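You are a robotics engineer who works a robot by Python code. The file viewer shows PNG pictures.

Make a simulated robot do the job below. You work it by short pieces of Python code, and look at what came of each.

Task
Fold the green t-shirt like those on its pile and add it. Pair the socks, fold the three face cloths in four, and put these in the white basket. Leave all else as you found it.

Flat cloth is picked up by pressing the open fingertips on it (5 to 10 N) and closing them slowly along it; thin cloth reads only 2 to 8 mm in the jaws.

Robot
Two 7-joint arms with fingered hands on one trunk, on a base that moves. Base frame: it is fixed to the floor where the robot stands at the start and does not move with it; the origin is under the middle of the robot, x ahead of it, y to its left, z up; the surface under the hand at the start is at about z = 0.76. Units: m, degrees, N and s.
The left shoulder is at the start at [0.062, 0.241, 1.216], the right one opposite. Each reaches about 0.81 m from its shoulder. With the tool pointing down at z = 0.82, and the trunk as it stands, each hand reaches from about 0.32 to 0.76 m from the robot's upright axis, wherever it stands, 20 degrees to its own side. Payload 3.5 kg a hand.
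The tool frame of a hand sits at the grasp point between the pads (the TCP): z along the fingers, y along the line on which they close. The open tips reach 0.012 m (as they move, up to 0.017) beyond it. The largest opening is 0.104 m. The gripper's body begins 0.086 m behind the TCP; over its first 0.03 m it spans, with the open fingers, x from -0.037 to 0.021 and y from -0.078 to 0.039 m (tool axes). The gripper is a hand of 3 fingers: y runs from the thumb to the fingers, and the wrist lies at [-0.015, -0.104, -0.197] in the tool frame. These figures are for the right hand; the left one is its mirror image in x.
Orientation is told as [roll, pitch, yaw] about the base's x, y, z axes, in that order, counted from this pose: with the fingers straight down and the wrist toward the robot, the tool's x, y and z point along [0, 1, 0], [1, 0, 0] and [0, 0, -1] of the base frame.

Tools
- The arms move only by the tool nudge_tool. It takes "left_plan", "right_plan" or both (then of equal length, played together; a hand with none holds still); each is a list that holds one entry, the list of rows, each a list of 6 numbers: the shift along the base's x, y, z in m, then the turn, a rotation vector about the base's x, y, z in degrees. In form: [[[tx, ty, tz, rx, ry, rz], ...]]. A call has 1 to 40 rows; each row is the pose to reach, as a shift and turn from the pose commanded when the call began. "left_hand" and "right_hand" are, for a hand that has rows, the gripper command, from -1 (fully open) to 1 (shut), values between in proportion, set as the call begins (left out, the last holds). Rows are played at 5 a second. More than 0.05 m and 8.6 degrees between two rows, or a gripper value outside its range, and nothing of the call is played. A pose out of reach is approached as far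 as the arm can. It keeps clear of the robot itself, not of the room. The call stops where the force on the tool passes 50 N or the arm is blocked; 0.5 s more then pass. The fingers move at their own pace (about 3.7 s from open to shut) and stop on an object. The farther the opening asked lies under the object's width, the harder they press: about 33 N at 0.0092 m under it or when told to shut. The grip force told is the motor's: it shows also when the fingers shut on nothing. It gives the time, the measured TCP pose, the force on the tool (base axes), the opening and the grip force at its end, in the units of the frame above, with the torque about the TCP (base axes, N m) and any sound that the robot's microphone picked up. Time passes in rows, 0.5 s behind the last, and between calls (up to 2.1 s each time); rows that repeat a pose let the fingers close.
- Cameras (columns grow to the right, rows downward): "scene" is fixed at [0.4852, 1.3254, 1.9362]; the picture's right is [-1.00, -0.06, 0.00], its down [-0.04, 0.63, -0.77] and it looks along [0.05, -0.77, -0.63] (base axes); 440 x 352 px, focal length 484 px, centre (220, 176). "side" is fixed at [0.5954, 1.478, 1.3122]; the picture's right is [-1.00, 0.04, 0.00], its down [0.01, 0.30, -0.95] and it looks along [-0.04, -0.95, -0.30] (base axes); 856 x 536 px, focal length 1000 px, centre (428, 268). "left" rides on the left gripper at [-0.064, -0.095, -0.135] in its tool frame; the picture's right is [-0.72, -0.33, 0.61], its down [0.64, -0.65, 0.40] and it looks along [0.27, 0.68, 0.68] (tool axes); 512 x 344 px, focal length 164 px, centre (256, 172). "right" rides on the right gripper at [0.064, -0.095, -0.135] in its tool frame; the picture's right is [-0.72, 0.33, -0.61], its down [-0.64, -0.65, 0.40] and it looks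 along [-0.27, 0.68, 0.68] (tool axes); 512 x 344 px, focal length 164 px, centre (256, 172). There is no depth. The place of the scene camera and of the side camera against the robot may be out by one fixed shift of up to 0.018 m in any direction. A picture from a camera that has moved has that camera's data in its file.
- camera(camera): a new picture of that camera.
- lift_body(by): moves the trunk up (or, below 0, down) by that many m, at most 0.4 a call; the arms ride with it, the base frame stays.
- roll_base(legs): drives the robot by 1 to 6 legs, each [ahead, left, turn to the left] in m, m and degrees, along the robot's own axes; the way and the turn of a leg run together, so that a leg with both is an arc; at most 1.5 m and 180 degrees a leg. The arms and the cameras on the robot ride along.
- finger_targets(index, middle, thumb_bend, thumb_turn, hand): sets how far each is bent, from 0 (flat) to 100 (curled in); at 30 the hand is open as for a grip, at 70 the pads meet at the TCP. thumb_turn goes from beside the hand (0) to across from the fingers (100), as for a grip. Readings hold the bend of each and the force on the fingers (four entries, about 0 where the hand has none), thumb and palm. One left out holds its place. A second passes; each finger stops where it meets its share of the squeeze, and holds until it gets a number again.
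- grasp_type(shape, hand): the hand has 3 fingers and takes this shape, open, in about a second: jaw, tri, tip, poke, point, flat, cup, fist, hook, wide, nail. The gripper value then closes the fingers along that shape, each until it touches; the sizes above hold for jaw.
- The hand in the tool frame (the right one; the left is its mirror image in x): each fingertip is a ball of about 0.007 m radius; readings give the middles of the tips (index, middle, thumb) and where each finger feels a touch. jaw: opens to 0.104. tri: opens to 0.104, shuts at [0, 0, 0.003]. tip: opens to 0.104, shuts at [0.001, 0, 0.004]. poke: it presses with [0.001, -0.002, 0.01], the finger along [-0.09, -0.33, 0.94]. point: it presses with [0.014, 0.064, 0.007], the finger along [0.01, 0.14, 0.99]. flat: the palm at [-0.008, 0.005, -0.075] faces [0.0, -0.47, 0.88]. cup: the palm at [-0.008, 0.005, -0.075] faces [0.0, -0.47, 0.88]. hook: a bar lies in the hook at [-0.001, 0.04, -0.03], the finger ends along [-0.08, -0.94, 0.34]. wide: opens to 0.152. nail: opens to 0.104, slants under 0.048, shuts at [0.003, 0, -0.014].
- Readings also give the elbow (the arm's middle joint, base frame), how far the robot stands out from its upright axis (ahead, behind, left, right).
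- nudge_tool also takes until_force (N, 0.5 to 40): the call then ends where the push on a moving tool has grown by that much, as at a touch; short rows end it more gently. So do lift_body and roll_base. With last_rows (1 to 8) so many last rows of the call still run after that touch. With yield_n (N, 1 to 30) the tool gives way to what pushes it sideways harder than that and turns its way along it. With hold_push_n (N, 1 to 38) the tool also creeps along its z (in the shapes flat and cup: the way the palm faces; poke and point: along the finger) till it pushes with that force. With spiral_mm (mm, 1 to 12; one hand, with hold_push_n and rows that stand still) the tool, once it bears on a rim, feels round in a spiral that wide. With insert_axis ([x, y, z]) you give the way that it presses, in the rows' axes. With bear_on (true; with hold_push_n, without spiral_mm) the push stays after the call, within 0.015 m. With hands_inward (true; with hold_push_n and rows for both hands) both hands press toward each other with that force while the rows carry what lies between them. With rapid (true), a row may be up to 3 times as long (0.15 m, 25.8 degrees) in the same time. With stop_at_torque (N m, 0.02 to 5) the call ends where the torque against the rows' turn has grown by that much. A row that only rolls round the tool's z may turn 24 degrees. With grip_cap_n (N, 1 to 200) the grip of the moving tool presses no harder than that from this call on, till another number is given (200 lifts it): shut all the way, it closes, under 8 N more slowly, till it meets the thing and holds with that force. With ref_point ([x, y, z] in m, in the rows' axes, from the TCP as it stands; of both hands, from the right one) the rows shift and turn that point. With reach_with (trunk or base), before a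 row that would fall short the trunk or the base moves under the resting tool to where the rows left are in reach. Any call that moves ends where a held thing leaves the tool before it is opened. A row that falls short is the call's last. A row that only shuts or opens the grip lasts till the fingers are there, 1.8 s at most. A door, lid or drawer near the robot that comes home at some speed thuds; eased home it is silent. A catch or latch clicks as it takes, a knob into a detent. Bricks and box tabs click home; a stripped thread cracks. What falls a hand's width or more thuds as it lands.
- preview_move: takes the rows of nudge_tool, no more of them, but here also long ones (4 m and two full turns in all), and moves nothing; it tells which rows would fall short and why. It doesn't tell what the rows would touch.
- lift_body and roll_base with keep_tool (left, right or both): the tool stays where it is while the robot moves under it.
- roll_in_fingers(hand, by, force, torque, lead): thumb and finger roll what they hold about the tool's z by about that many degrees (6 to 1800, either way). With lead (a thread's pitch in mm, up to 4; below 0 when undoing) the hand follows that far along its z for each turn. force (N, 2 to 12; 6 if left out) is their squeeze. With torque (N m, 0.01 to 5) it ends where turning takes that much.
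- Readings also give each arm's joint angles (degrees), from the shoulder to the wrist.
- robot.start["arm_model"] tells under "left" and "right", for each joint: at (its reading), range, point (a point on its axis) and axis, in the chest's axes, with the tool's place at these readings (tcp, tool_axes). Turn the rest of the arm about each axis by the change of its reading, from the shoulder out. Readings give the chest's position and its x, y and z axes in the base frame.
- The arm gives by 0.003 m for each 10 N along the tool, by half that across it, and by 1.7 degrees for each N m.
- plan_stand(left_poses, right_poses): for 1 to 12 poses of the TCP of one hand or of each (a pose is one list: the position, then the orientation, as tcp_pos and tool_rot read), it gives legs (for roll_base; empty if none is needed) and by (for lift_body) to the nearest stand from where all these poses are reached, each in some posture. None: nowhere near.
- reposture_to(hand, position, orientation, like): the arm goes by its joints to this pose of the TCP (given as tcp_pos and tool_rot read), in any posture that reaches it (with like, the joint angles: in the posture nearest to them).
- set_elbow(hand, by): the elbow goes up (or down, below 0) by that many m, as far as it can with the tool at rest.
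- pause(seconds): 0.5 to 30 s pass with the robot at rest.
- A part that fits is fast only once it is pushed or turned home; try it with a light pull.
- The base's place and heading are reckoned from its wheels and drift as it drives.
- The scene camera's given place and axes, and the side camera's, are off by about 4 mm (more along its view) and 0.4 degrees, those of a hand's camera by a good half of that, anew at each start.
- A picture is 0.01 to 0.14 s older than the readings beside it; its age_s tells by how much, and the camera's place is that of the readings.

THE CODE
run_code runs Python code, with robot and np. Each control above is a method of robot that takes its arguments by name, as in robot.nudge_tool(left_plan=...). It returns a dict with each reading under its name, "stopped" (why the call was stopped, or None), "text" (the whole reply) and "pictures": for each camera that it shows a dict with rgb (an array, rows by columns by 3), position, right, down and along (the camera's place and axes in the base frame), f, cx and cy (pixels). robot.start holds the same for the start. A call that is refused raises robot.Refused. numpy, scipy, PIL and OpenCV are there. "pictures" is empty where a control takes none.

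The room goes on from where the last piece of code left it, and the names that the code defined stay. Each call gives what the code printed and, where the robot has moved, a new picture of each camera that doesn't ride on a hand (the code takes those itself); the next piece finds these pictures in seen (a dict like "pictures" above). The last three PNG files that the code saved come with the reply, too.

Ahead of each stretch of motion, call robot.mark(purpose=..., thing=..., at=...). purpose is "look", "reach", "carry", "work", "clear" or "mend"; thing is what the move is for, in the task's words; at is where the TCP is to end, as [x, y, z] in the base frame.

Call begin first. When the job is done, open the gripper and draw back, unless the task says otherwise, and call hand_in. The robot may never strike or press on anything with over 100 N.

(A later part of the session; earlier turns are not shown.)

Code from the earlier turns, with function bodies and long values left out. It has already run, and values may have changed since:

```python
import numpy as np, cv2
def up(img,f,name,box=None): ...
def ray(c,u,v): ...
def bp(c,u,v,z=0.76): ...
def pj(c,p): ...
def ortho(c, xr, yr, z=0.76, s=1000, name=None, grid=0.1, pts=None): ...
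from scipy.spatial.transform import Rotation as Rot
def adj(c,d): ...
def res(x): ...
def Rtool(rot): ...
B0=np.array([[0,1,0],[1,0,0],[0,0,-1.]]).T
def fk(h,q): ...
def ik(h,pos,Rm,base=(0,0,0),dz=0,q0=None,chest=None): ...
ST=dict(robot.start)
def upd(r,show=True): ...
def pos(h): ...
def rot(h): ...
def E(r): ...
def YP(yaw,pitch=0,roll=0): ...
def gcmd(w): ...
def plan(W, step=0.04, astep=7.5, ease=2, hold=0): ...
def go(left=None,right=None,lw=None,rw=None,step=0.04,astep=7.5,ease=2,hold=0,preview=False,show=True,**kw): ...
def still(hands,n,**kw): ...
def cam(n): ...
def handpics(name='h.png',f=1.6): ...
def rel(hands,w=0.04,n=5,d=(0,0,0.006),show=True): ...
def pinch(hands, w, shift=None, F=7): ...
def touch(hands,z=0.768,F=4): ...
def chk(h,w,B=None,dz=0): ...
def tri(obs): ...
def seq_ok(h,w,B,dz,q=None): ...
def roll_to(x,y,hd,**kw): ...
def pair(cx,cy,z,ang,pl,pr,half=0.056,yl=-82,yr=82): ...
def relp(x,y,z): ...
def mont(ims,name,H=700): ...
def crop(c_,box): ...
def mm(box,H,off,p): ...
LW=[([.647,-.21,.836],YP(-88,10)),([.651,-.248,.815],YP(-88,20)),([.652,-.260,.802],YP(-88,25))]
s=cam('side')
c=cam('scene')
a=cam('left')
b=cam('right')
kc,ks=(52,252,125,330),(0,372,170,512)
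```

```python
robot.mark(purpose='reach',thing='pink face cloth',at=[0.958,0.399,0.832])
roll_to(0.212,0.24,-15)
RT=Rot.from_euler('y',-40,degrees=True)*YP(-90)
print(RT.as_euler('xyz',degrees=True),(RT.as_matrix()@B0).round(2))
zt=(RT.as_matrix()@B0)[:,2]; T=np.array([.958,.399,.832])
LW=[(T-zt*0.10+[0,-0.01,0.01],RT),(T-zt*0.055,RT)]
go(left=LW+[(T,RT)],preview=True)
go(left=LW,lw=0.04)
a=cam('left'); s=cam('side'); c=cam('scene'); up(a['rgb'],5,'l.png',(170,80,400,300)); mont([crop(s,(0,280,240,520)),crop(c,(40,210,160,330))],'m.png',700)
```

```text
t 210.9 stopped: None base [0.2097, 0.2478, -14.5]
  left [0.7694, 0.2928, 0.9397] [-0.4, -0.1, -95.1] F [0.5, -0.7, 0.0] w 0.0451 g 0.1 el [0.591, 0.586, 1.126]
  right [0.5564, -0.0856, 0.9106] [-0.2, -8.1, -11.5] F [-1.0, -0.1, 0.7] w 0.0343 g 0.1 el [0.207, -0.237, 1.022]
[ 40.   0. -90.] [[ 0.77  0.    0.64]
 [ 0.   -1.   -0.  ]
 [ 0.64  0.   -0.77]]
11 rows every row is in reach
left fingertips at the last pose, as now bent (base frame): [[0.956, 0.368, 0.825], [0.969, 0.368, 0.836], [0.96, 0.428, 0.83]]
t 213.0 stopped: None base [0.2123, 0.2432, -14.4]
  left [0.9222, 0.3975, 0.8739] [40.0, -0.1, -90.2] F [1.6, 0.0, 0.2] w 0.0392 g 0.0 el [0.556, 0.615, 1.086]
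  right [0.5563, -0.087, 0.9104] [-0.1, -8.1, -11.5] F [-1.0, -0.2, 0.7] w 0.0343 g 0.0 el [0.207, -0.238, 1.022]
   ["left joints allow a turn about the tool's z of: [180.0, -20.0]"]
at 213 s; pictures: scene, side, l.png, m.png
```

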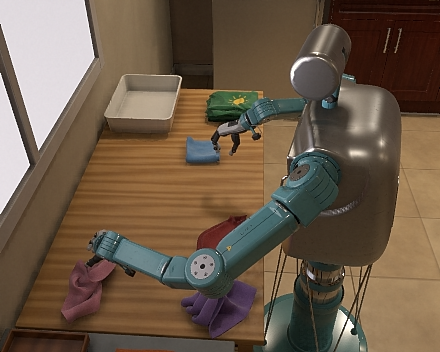

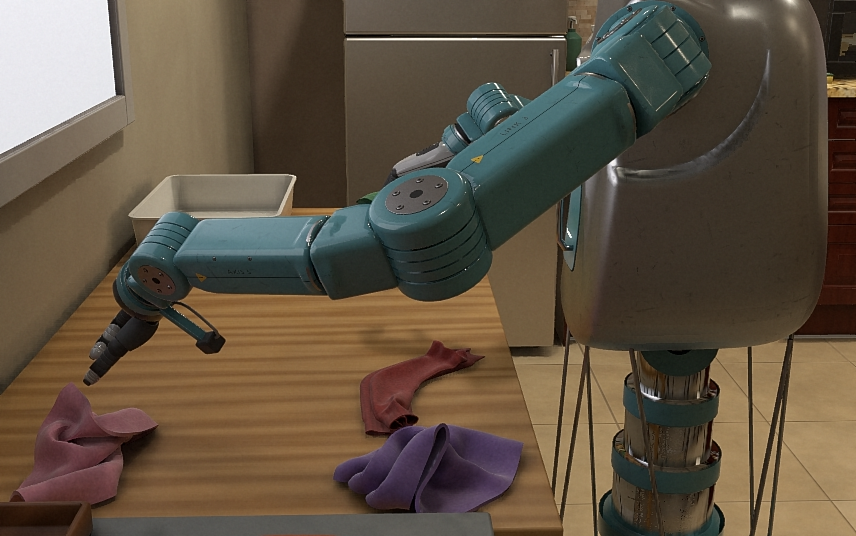

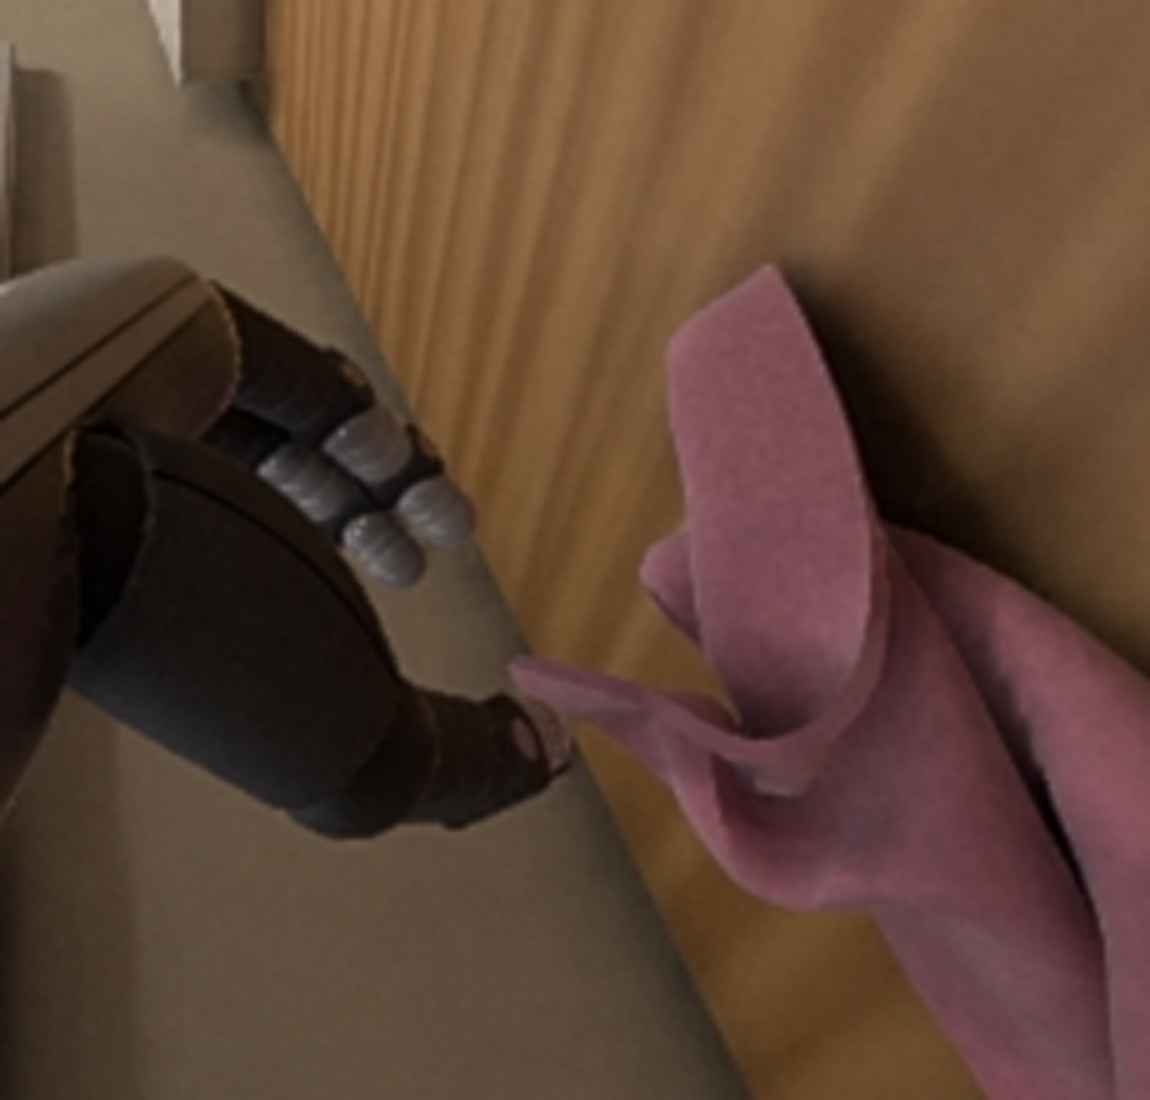

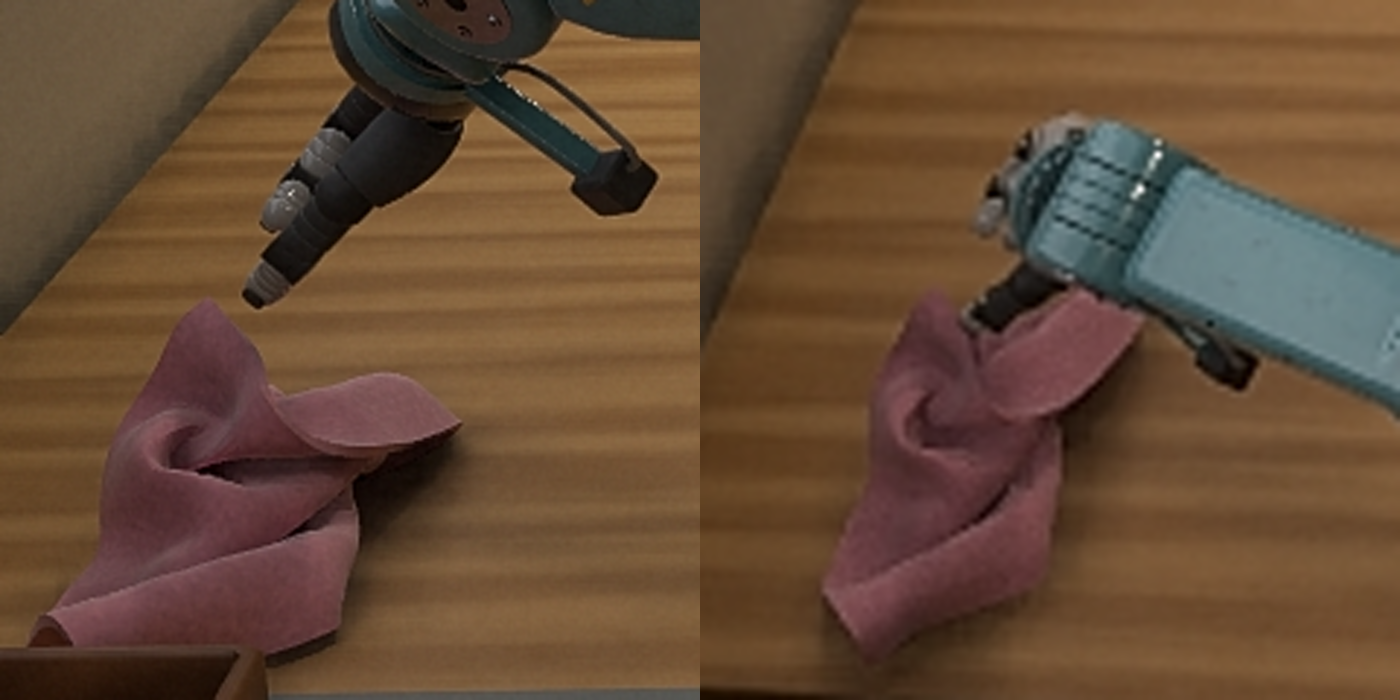

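```python
def tips(h): return pos(h)+(rot(h).as_matrix()@B0@np.array(ST[h+'_fingertips']).T).T
p1,er=tri([(a,(272.6,213)),(s,mm(ks,560,524,(810,40))),(c,mm(kc,560,0,(208,52)))]); print(p1,er)
print('thumb px',pj(s,tips('left')[2]),'seen',mm((0,280,240,520),700,0,(260,290)))
T=p1+[0.001,0.001,-0.024]
go(left=[(T,RT)],step=0.018)
a=cam('left'); i1=crop(a,(190,110,370,280))
still(['left'],1,left_hand=1)
a=cam('left'); s=cam('side'); mont([i1,crop(a,(190,110,370,280)),crop(s,(10,330,170,470))],'m.png',600)
```

```text
[0.9596 0.3897 0.8493] [np.float64(1.2), np.float64(1.9), np.float64(0.7)]
thumb px [ 93.61654499 377.69037695] seen [ 89.14285714 379.42857143]
t 214.6 stopped: None base [0.2123, 0.2432, -14.4]
  left [0.9603, 0.391, 0.8254] [40.0, -0.2, -89.8] F [1.4, 0.1, 0.3] w 0.0392 g 0.1 el [0.581, 0.542, 1.067]
  right [0.5562, -0.0869, 0.9104] [-0.1, -8.1, -11.5] F [-1.1, -0.2, 0.6] w 0.0343 g 0.0 el [0.207, -0.238, 1.022]
   ["left joints allow a turn about the tool's z of: [20.0, -180.0]"]
t 217.6 stopped: None base [0.2123, 0.2432, -14.4]
  left [0.9602, 0.391, 0.8254] [40.0, -0.1, -89.8] F [1.4, 0.3, -0.1] w 0.0 g 32.9 el [0.581, 0.543, 1.067]
  right [0.5562, -0.087, 0.9103] [-0.1, -8.1, -11.5] F [-1.2, -0.1, 0.8] w 0.0343 g 0.1 el [0.207, -0.238, 1.022]
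   ["left joints allow a turn about the tool's z of: [20.0, -180.0]"]
at 218 s; pictures: scene, side, m.png
```

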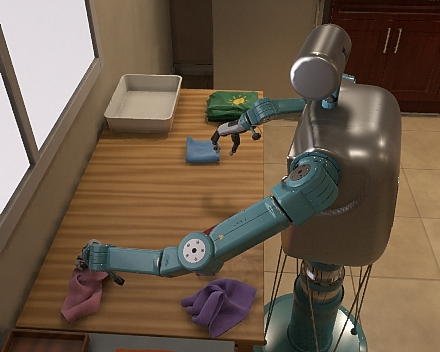

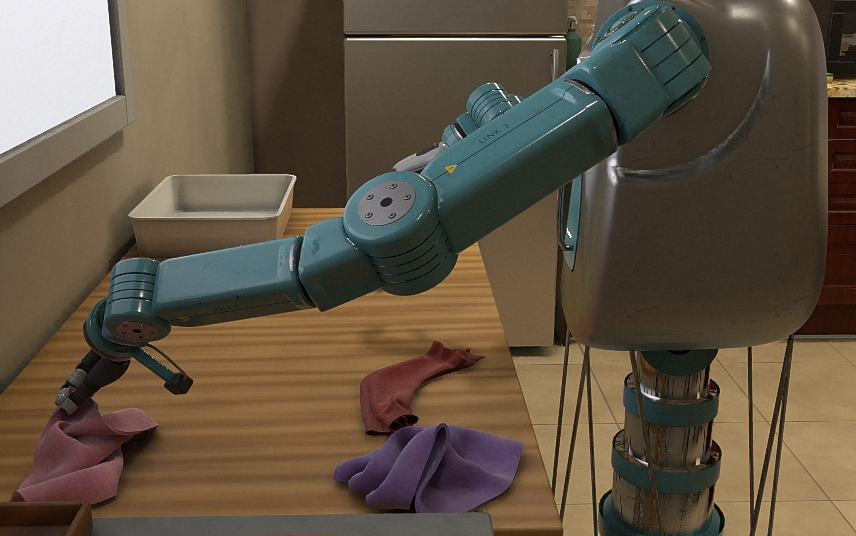

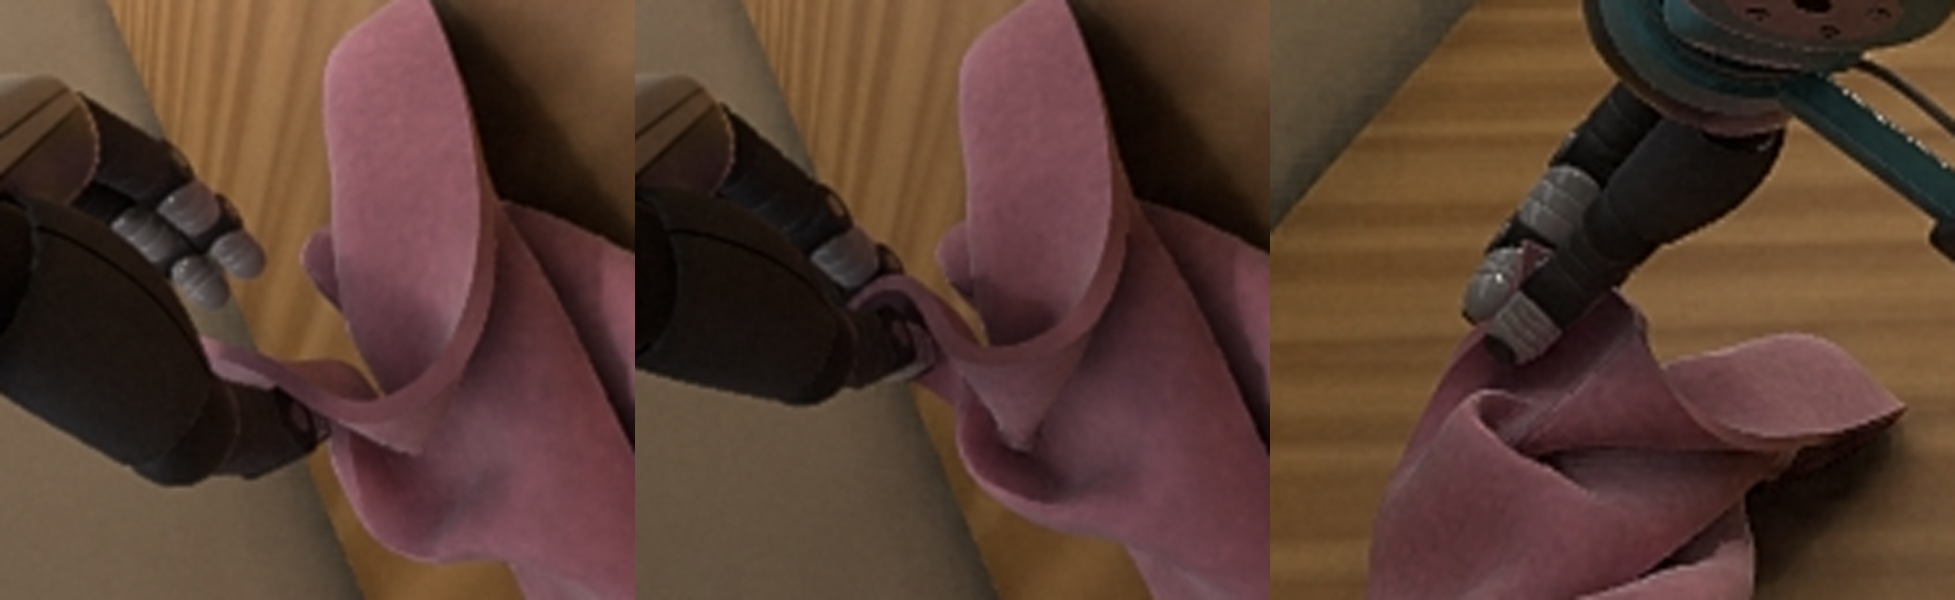

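```python
robot.mark(purpose='work',thing='pink face cloth',at=[0.83,0.33,1.12])
LW=[([.935,.395,.92],YP(-80,0,36)),([.88,.37,1.03],YP(-50,-8,25)),([.83,.33,1.125],YP(-15,-18,15))]
go(left=LW,step=0.02,astep=5,preview=True)
go(left=LW,step=0.02,astep=5,ease=3)
a=cam('left'); b=cam('right'); s=cam('side'); c=cam('scene'); mont([crop(s,(60,90,300,460)),crop(c,(70,130,200,310)),crop(b,(60,0,300,200))],'m.png',700); up(a['rgb'],2.5,'l.png')
```

```text
21 rows every row is in reach
left fingertips at the last pose, as now bent (base frame): [[0.837, 0.324, 1.121], [0.835, 0.341, 1.125], [0.827, 0.332, 1.12]]
t 222.5 stopped: None base [0.2124, 0.2432, -14.4]
  left [0.8302, 0.3297, 1.1253] [15.0, -17.6, -15.1] F [0.8, -0.1, -0.7] w 0.0 g 33.0 el [0.603, 0.584, 1.167]
  right [0.5562, -0.087, 0.9104] [-0.1, -8.1, -11.5] F [-1.4, -0.1, 0.4] w 0.0343 g 0.2 el [0.207, -0.237, 1.023]
   ["left joints allow a turn about the tool's z of: [200.0, -30.0]"]
at 223 s; pictures: scene, side, m.png, l.png
```

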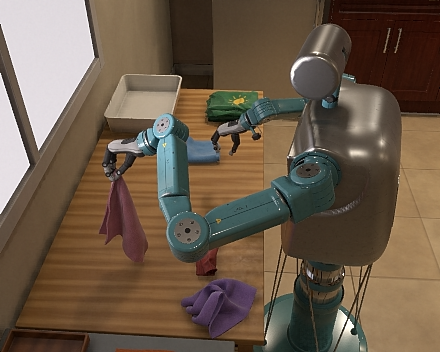

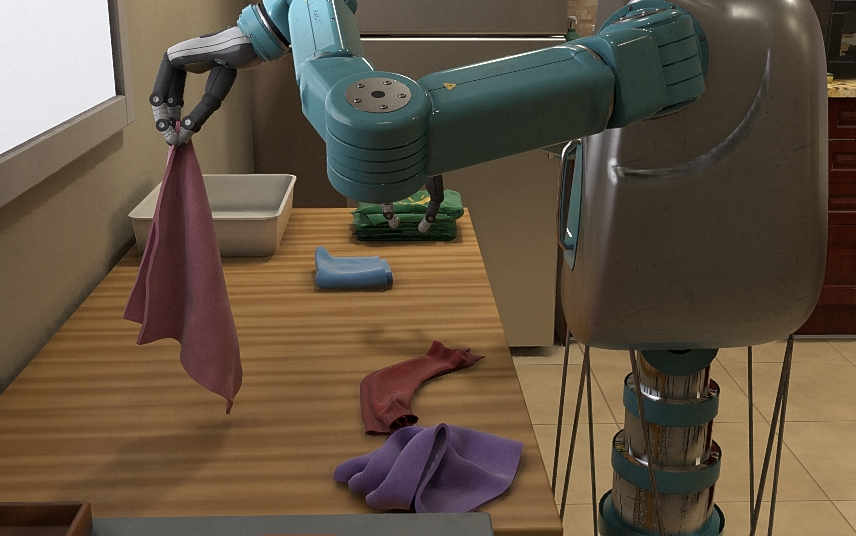

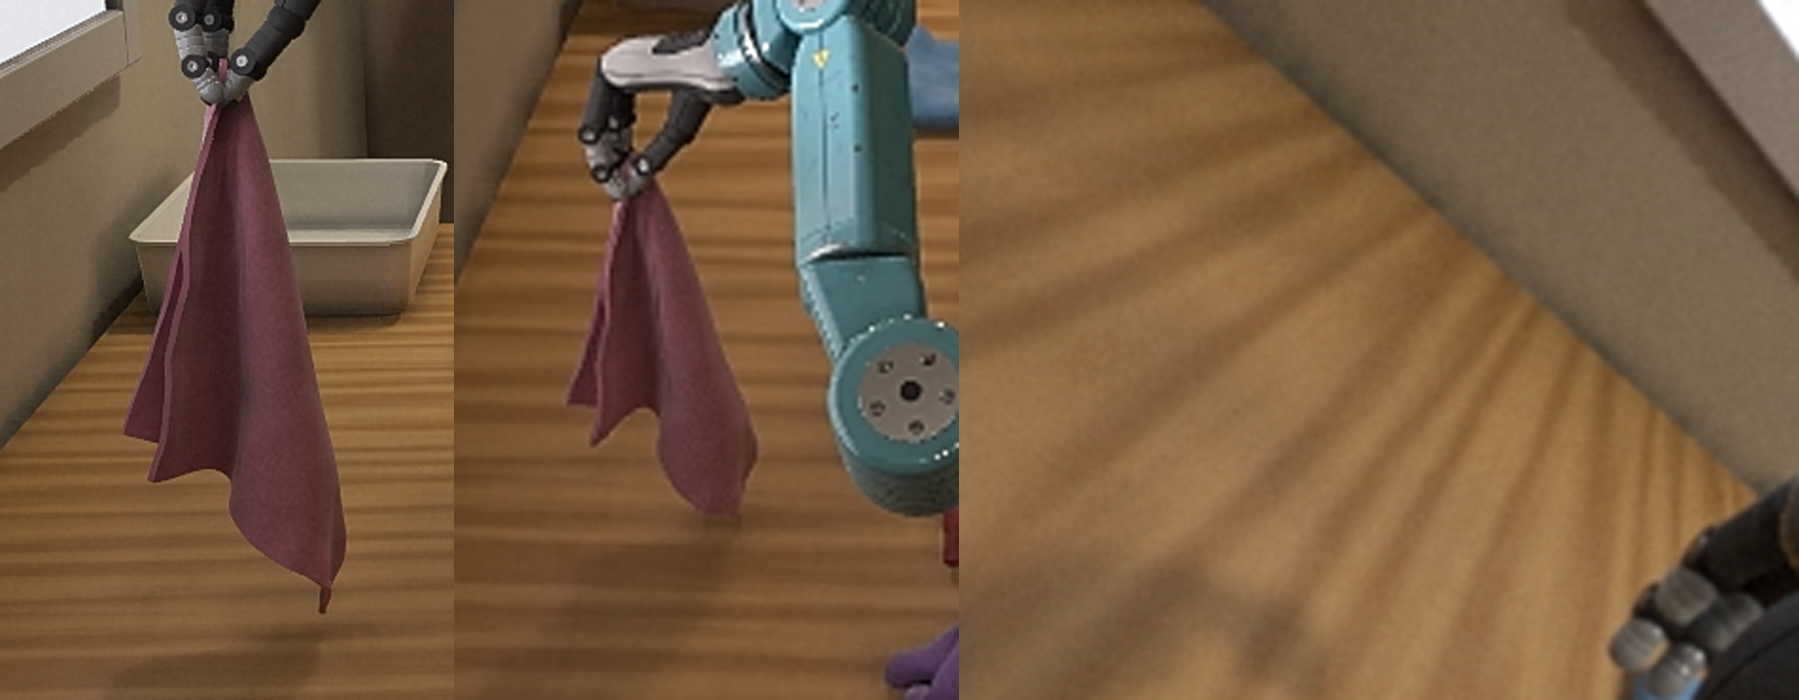

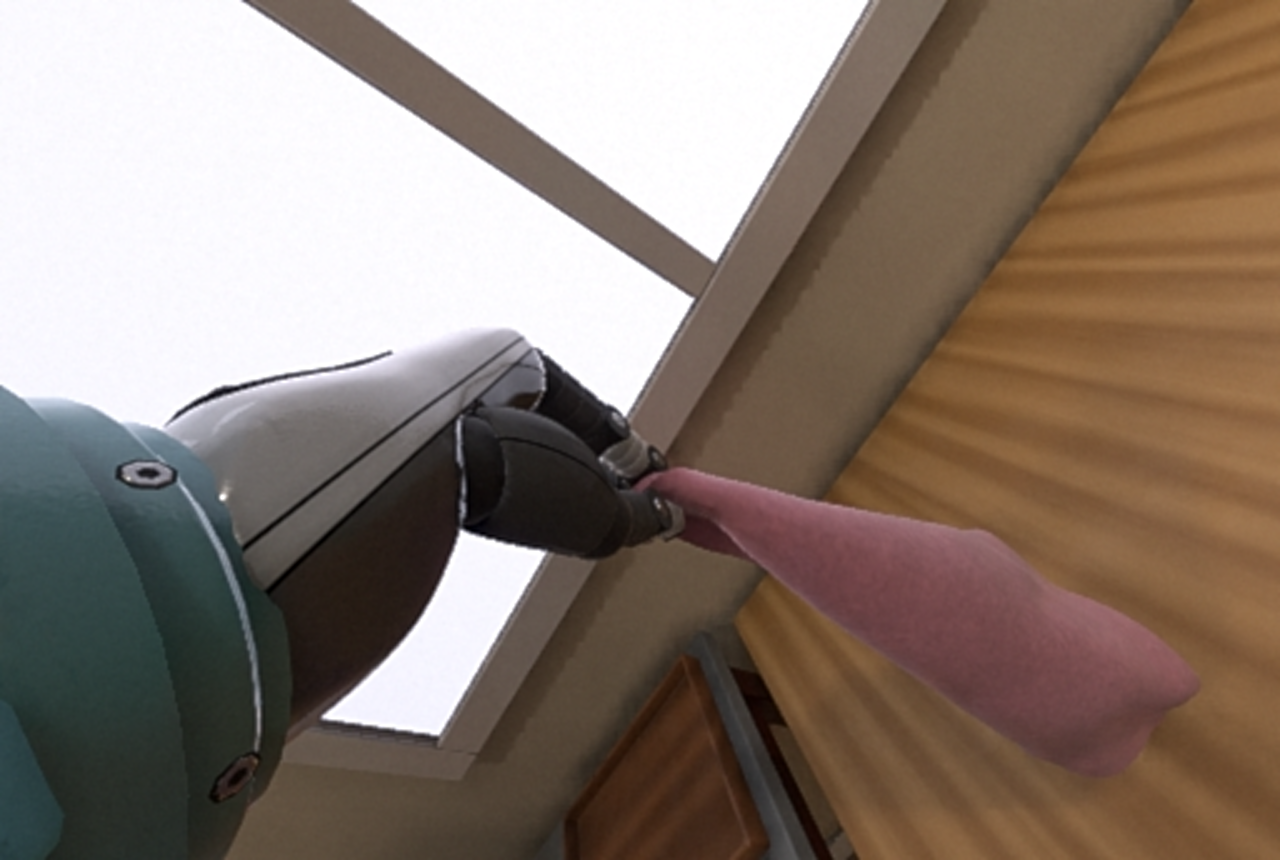

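```python
print(tri([(s,(137.5,344)),(c,(105.5,244.5))]),tri([(s,(123,318.5)),(c,(99,234))]),tri([(s,(229,413)),(c,(143.5,263))]))
robot.mark(purpose='carry',thing='pink face cloth',at=[0.73,0.11,1.14])
roll_to(0.17,0.0,0)
LW=[([.73,.11,1.14],YP(-80,-18,15))]
RW=[([.60,-.20,.95],YP(10,-5,35))]
print((RW[0][1].as_matrix()@B0).round(2))
go(left=LW,right=RW,step=0.025,astep=5,preview=True)
```

```text
(array([0.8872, 0.3645, 0.8872]), [np.float64(0.6), np.float64(0.2)]) (array([0.9061, 0.3481, 0.9133]), [np.float64(0.3), np.float64(0.1)]) (array([0.7894, 0.3436, 0.7867]), [np.float64(1.0), np.float64(0.4)])
t 224.8 stopped: None base [0.1703, -0.0024, -0.4]
  left [0.7501, 0.2326, 1.1252] [15.1, -17.7, -1.1] F [0.7, 0.1, 0.1] w 0.0 g 33.0 el [0.468, 0.425, 1.167]
  right [0.5843, -0.238, 0.9102] [-0.1, -8.1, 2.4] F [-0.9, -0.1, 0.6] w 0.0343 g 0.1 el [0.281, -0.468, 1.023]
[[-0.19  0.98 -0.03]
 [ 0.8   0.17  0.58]
 [ 0.57  0.09 -0.82]]
18 rows every row is in reach
left fingertips at the last pose, as now bent (base frame): [[0.726, 0.102, 1.135], [0.742, 0.112, 1.139], [0.73, 0.113, 1.136]]
right fingertips at the last pose, as now bent (base frame): [[0.621, -0.189, 0.952], [0.625, -0.202, 0.943], [0.576, -0.202, 0.946]]
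at 225 s; pictures: scene, side
```

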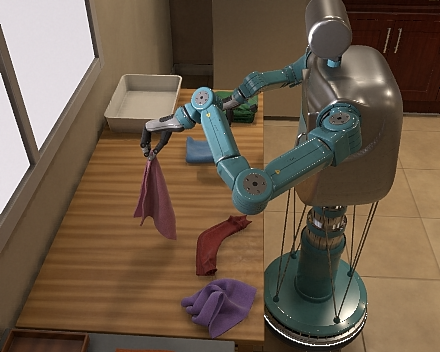

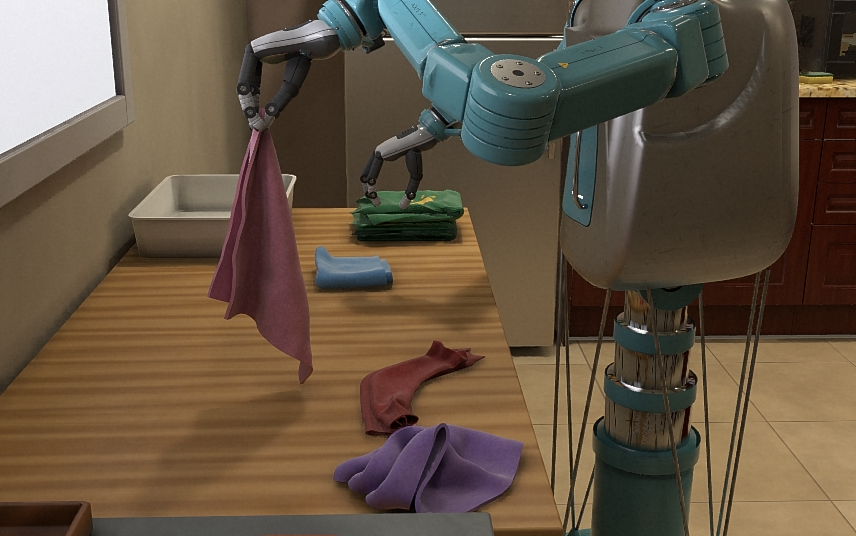

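```python
LW=[([.70,.11,1.14],YP(-100,-18,15))]
RW=[([.73,-.06,.975],YP(25,0,50))]
go(left=LW,right=RW,step=0.025,astep=5,preview=True)
go(left=LW,right=RW,step=0.025,astep=5,ease=3,rw=0.025)
upd(robot.pause(seconds=1),False)
a=cam('left'); b=cam('right'); s=cam('side'); c=cam('scene'); mont([crop(s,(200,90,420,400)),crop(c,(130,110,250,260))],'m.png',750); up(b['rgb'],2.5,'r.png'); up(a['rgb'],2.5,'l.png')
```

```text
22 rows every row is in reach
left fingertips at the last pose, as now bent (base frame): [[0.693, 0.104, 1.135], [0.711, 0.108, 1.139], [0.701, 0.113, 1.136]]
right fingertips at the last pose, as now bent (base frame): [[0.748, -0.044, 0.977], [0.753, -0.054, 0.964], [0.707, -0.068, 0.973]]
t 231.9 stopped: None base [0.1702, -0.0029, -0.4]
  left [0.6998, 0.1097, 1.1395] [15.2, -18.0, -100.1] F [0.2, 0.6, -0.5] w 0.0 g 33.2 el [0.481, 0.403, 1.159]
  right [0.7301, -0.0603, 0.9754] [49.8, -0.2, 25.0] F [0.4, 0.0, -4.0] w 0.0255 g 0.0 el [0.444, -0.333, 1.024]
   ["left joints allow a turn about the tool's z of: [120.0, -210.0]", "right joints allow a turn about the tool's z of: [110.0, -50.0]"]
at 233 s; pictures: scene, side, m.png, r.png, l.png
```

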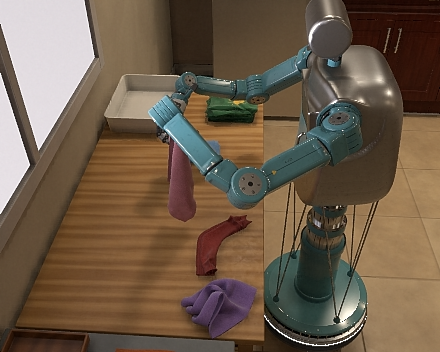

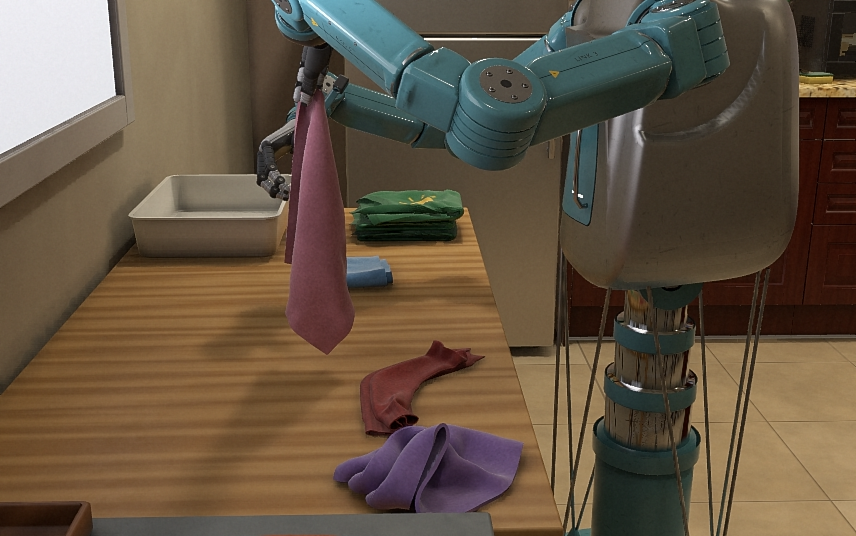

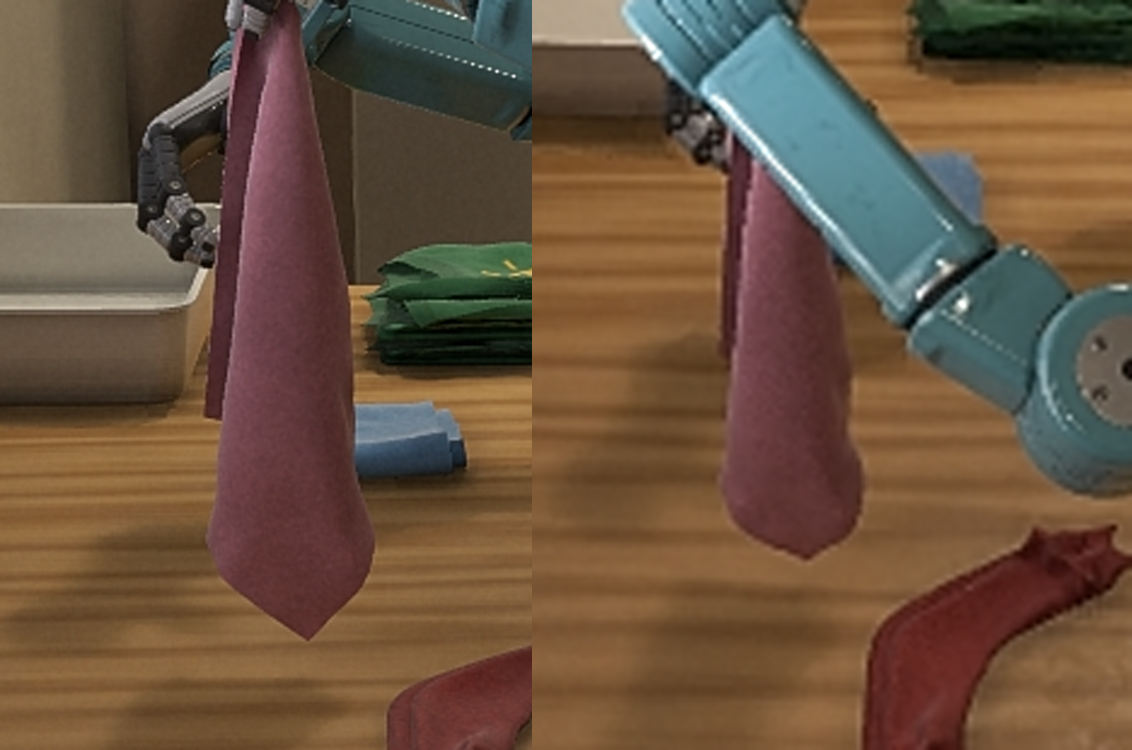

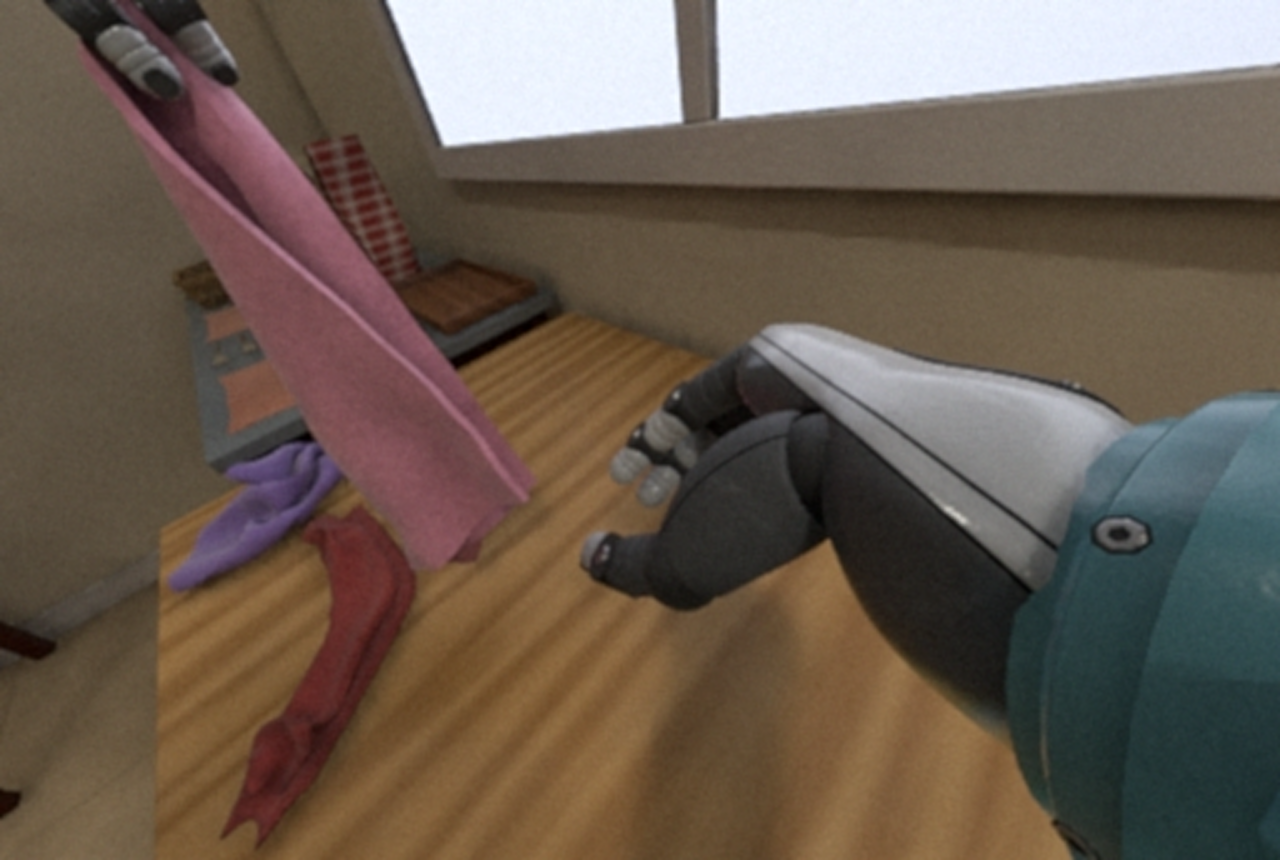

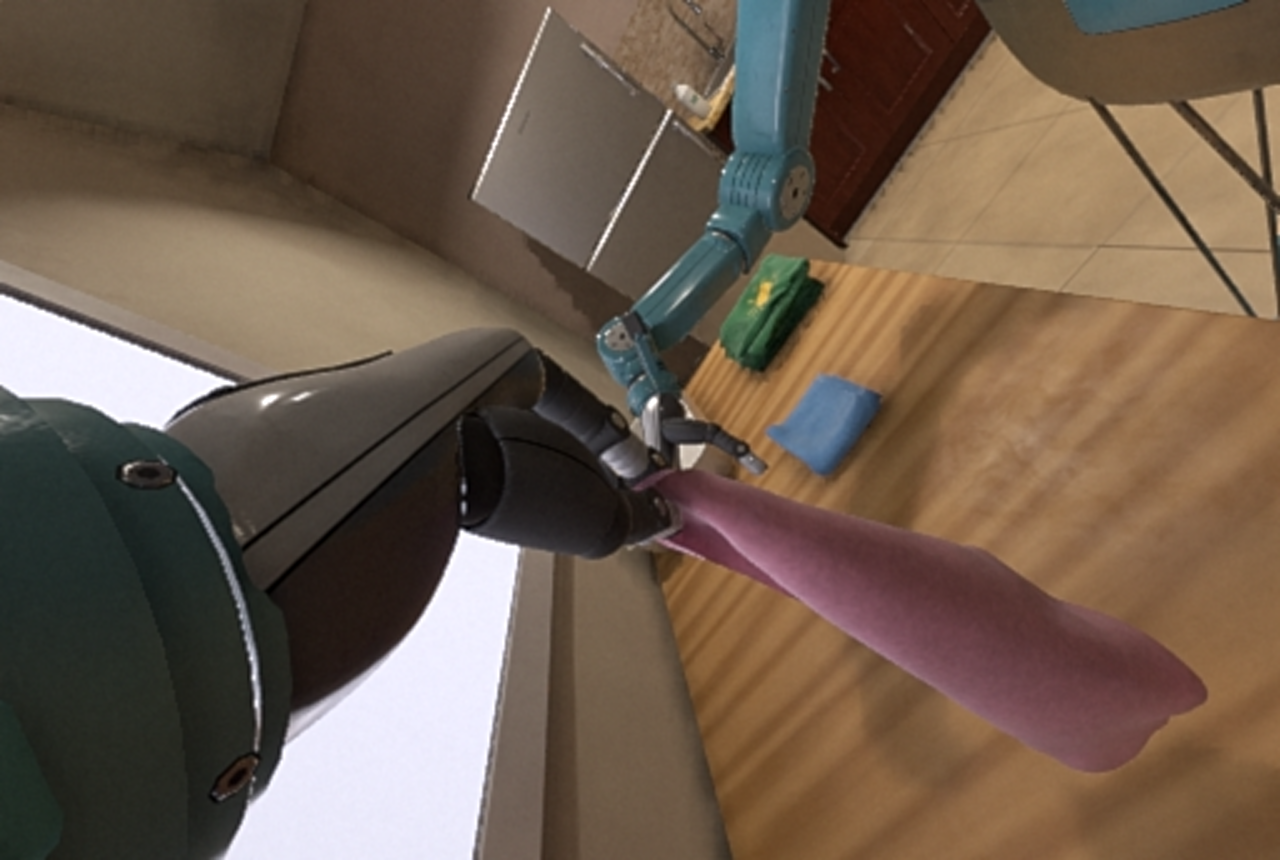

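```python
b0=b; up(b['rgb'],8,'r0.png',(130,130,260,240))
def on_sphere(c_,uv,ctr,r):
    d=ray(c_,*uv); o=c_['position']-ctr; B_=o@d; D_=B_*B_-(o@o-r*r); return [(c_['position']+d*t).round(4) for t in(-B_-np.sqrt(D_),-B_+np.sqrt(D_))]
print(on_sphere(b,(210.8,199.2),pos('left'),0.225))
d=ray(b,210.8,199.2); print([ (b['position']+d*t).round(3) for t in(0.2,0.22,0.24,0.26,0.28)])
print('Q1',tri([(b,(212.8,193.2)),(s,mm((200,90,420,400),750,0,(204,417)))]))
print(pj(b,[0.725,0.031,0.928]),pj(b,[0.74,0.051,0.90]))
```

```text
[array([ 0.6858, -0.0977,  1.0543]), array([0.7181, 0.0271, 0.9312])]
[array([ 0.707, -0.016,  0.974]), array([ 0.71 , -0.002,  0.96 ]), array([0.714, 0.012, 0.947]), array([0.718, 0.026, 0.933]), array([0.721, 0.04 , 0.919])]
Q1 (array([0.741 , 0.0733, 0.8959]), [np.float64(1.5), np.float64(1.9)])
[213.76271915 196.57285865] [219.42713096 196.41920219]
at 233 s; pictures: r0.png
```

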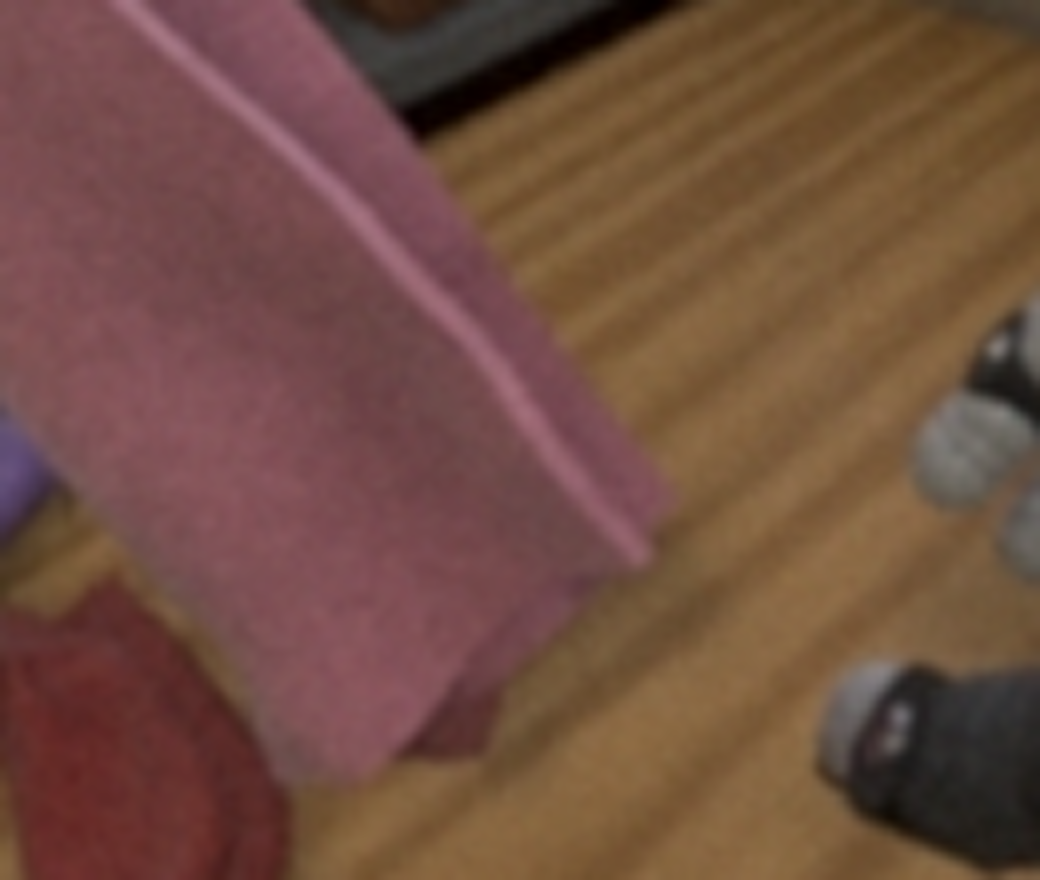

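```python
robot.mark(purpose='reach',thing='pink face cloth',at=[0.71,0.048,0.94])
RW=[([.729,.0,.961],YP(25,0,62))]
go(right=RW,step=0.02,preview=True)
go(right=RW,step=0.02)
b=cam('right'); up(b['rgb'],6,'r.png',(110,110,310,280)); s=cam('side'); up(s['rgb'],5,'s.png',(230,150,380,300))
print(pj(b,[0.718,0.027,0.931]))
```

```text
5 rows every row is in reach
right fingertips at the last pose, as now bent (base frame): [[0.745, 0.015, 0.964], [0.748, 0.007, 0.949], [0.71, -0.006, 0.959]]
t 234.6 stopped: None base [0.1702, -0.0029, -0.4]
  left [0.6997, 0.1099, 1.1397] [15.2, -18.0, -100.0] F [0.5, 0.7, -0.5] w 0.0 g 32.9 el [0.481, 0.403, 1.16]
  right [0.7293, -0.0002, 0.9609] [61.9, -0.4, 25.1] F [1.7, 0.2, -4.8] w 0.0255 g 0.1 el [0.444, -0.288, 1.01]
   ["right joints allow a turn about the tool's z of: [100.0, -40.0]"]
[239.33467608 218.06795922]
at 235 s; pictures: scene, side, r.png, s.png
```

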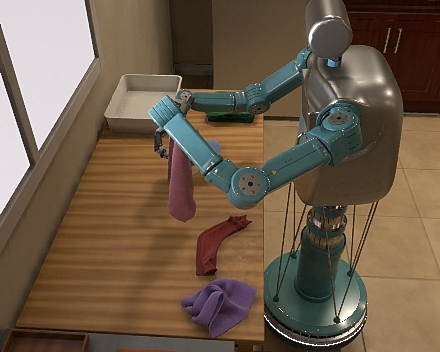

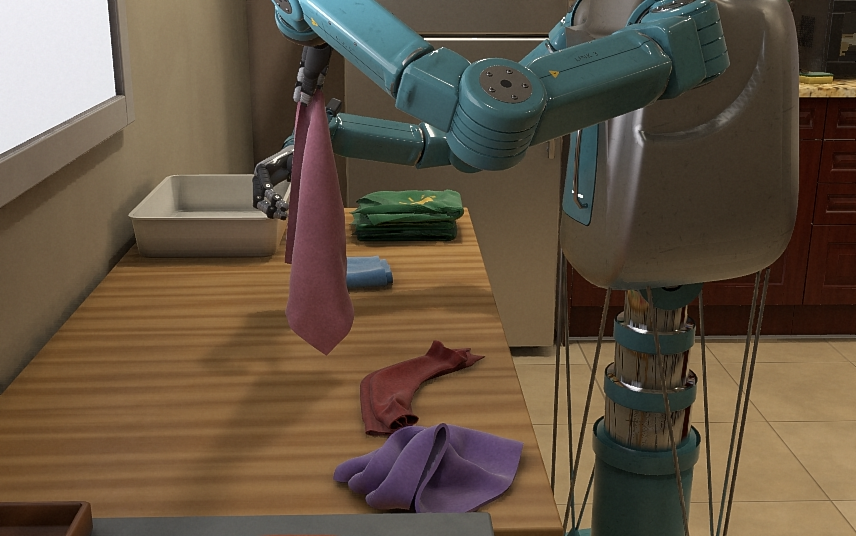

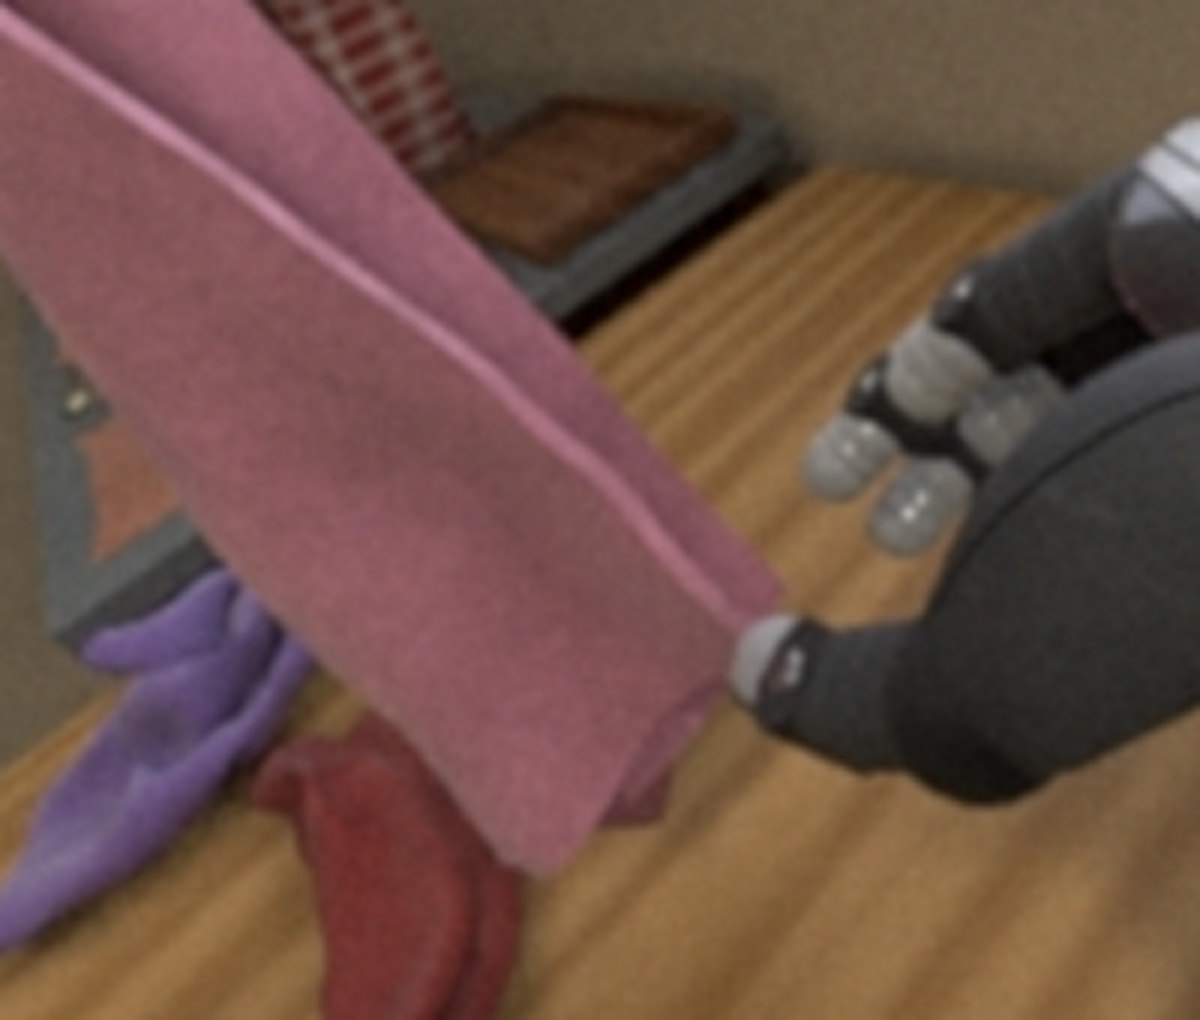

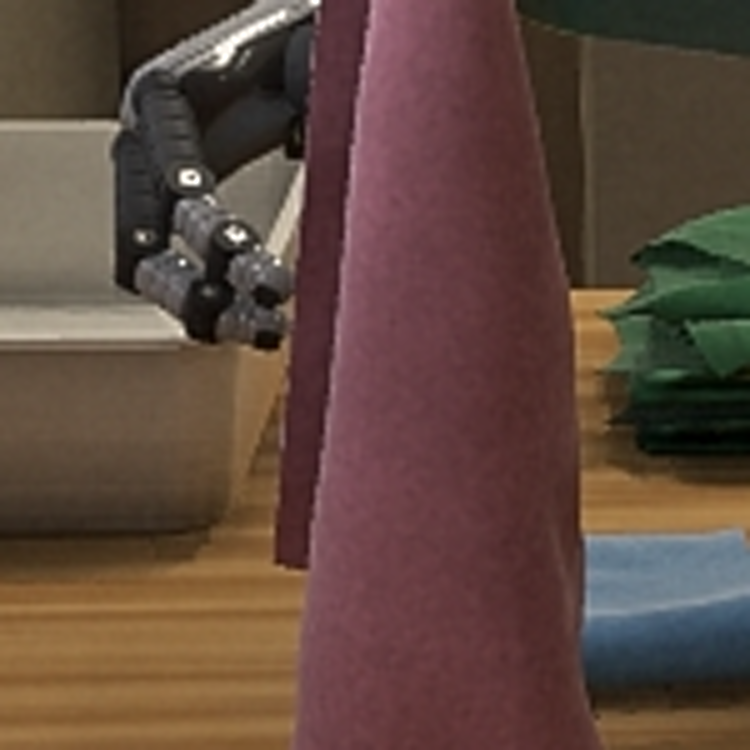

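```python
print(tri([(b0,(214.8,192.5)),(b,(240.5,208))]),tri([(b0,(211,199.5)),(b,(237,218))]))
go(right=[([.712,.045,.940],YP(25,0,62))],step=0.015)
b=cam('right'); i1=crop(b,(150,130,310,280))
still(['right'],1,right_hand=1)
b=cam('right'); s=cam('side'); mont([i1,crop(b,(150,130,310,280)),crop(s,(230,150,380,300))],'m.png',600)
```

```text
(array([ 0.6417, -0.2482,  1.1994]), [np.float64(0.3), np.float64(0.2)]) (array([ 0.6923, -0.0722,  1.0304]), [np.float64(1.7), np.float64(2.8)])
t 236.3 stopped: None base [0.1702, -0.0029, -0.4]
  left [0.6997, 0.11, 1.1396] [15.2, -18.0, -100.0] F [0.5, 0.7, -0.5] w 0.0 g 32.9 el [0.481, 0.403, 1.159]
  right [0.7117, 0.0454, 0.94] [62.0, 0.0, 24.7] F [1.2, 0.0, -4.5] w 0.0255 g 0.2 el [0.433, -0.266, 0.995]
   ["right joints allow a turn about the tool's z of: [100.0, -40.0]"]
t 238.4 stopped: None base [0.1702, -0.0029, -0.4]
  left [0.6997, 0.1099, 1.1396] [15.2, -18.0, -100.0] F [0.6, 0.6, -0.7] w 0.0 g 33.1 el [0.481, 0.403, 1.159]
  right [0.7121, 0.045, 0.9402] [62.1, 0.0, 24.7] F [1.3, -0.3, -4.2] w 0.0 g 33.0 el [0.434, -0.266, 0.996]
   ["right joints allow a turn about the tool's z of: [100.0, -40.0]"]
at 238 s; pictures: scene, side, m.png
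```

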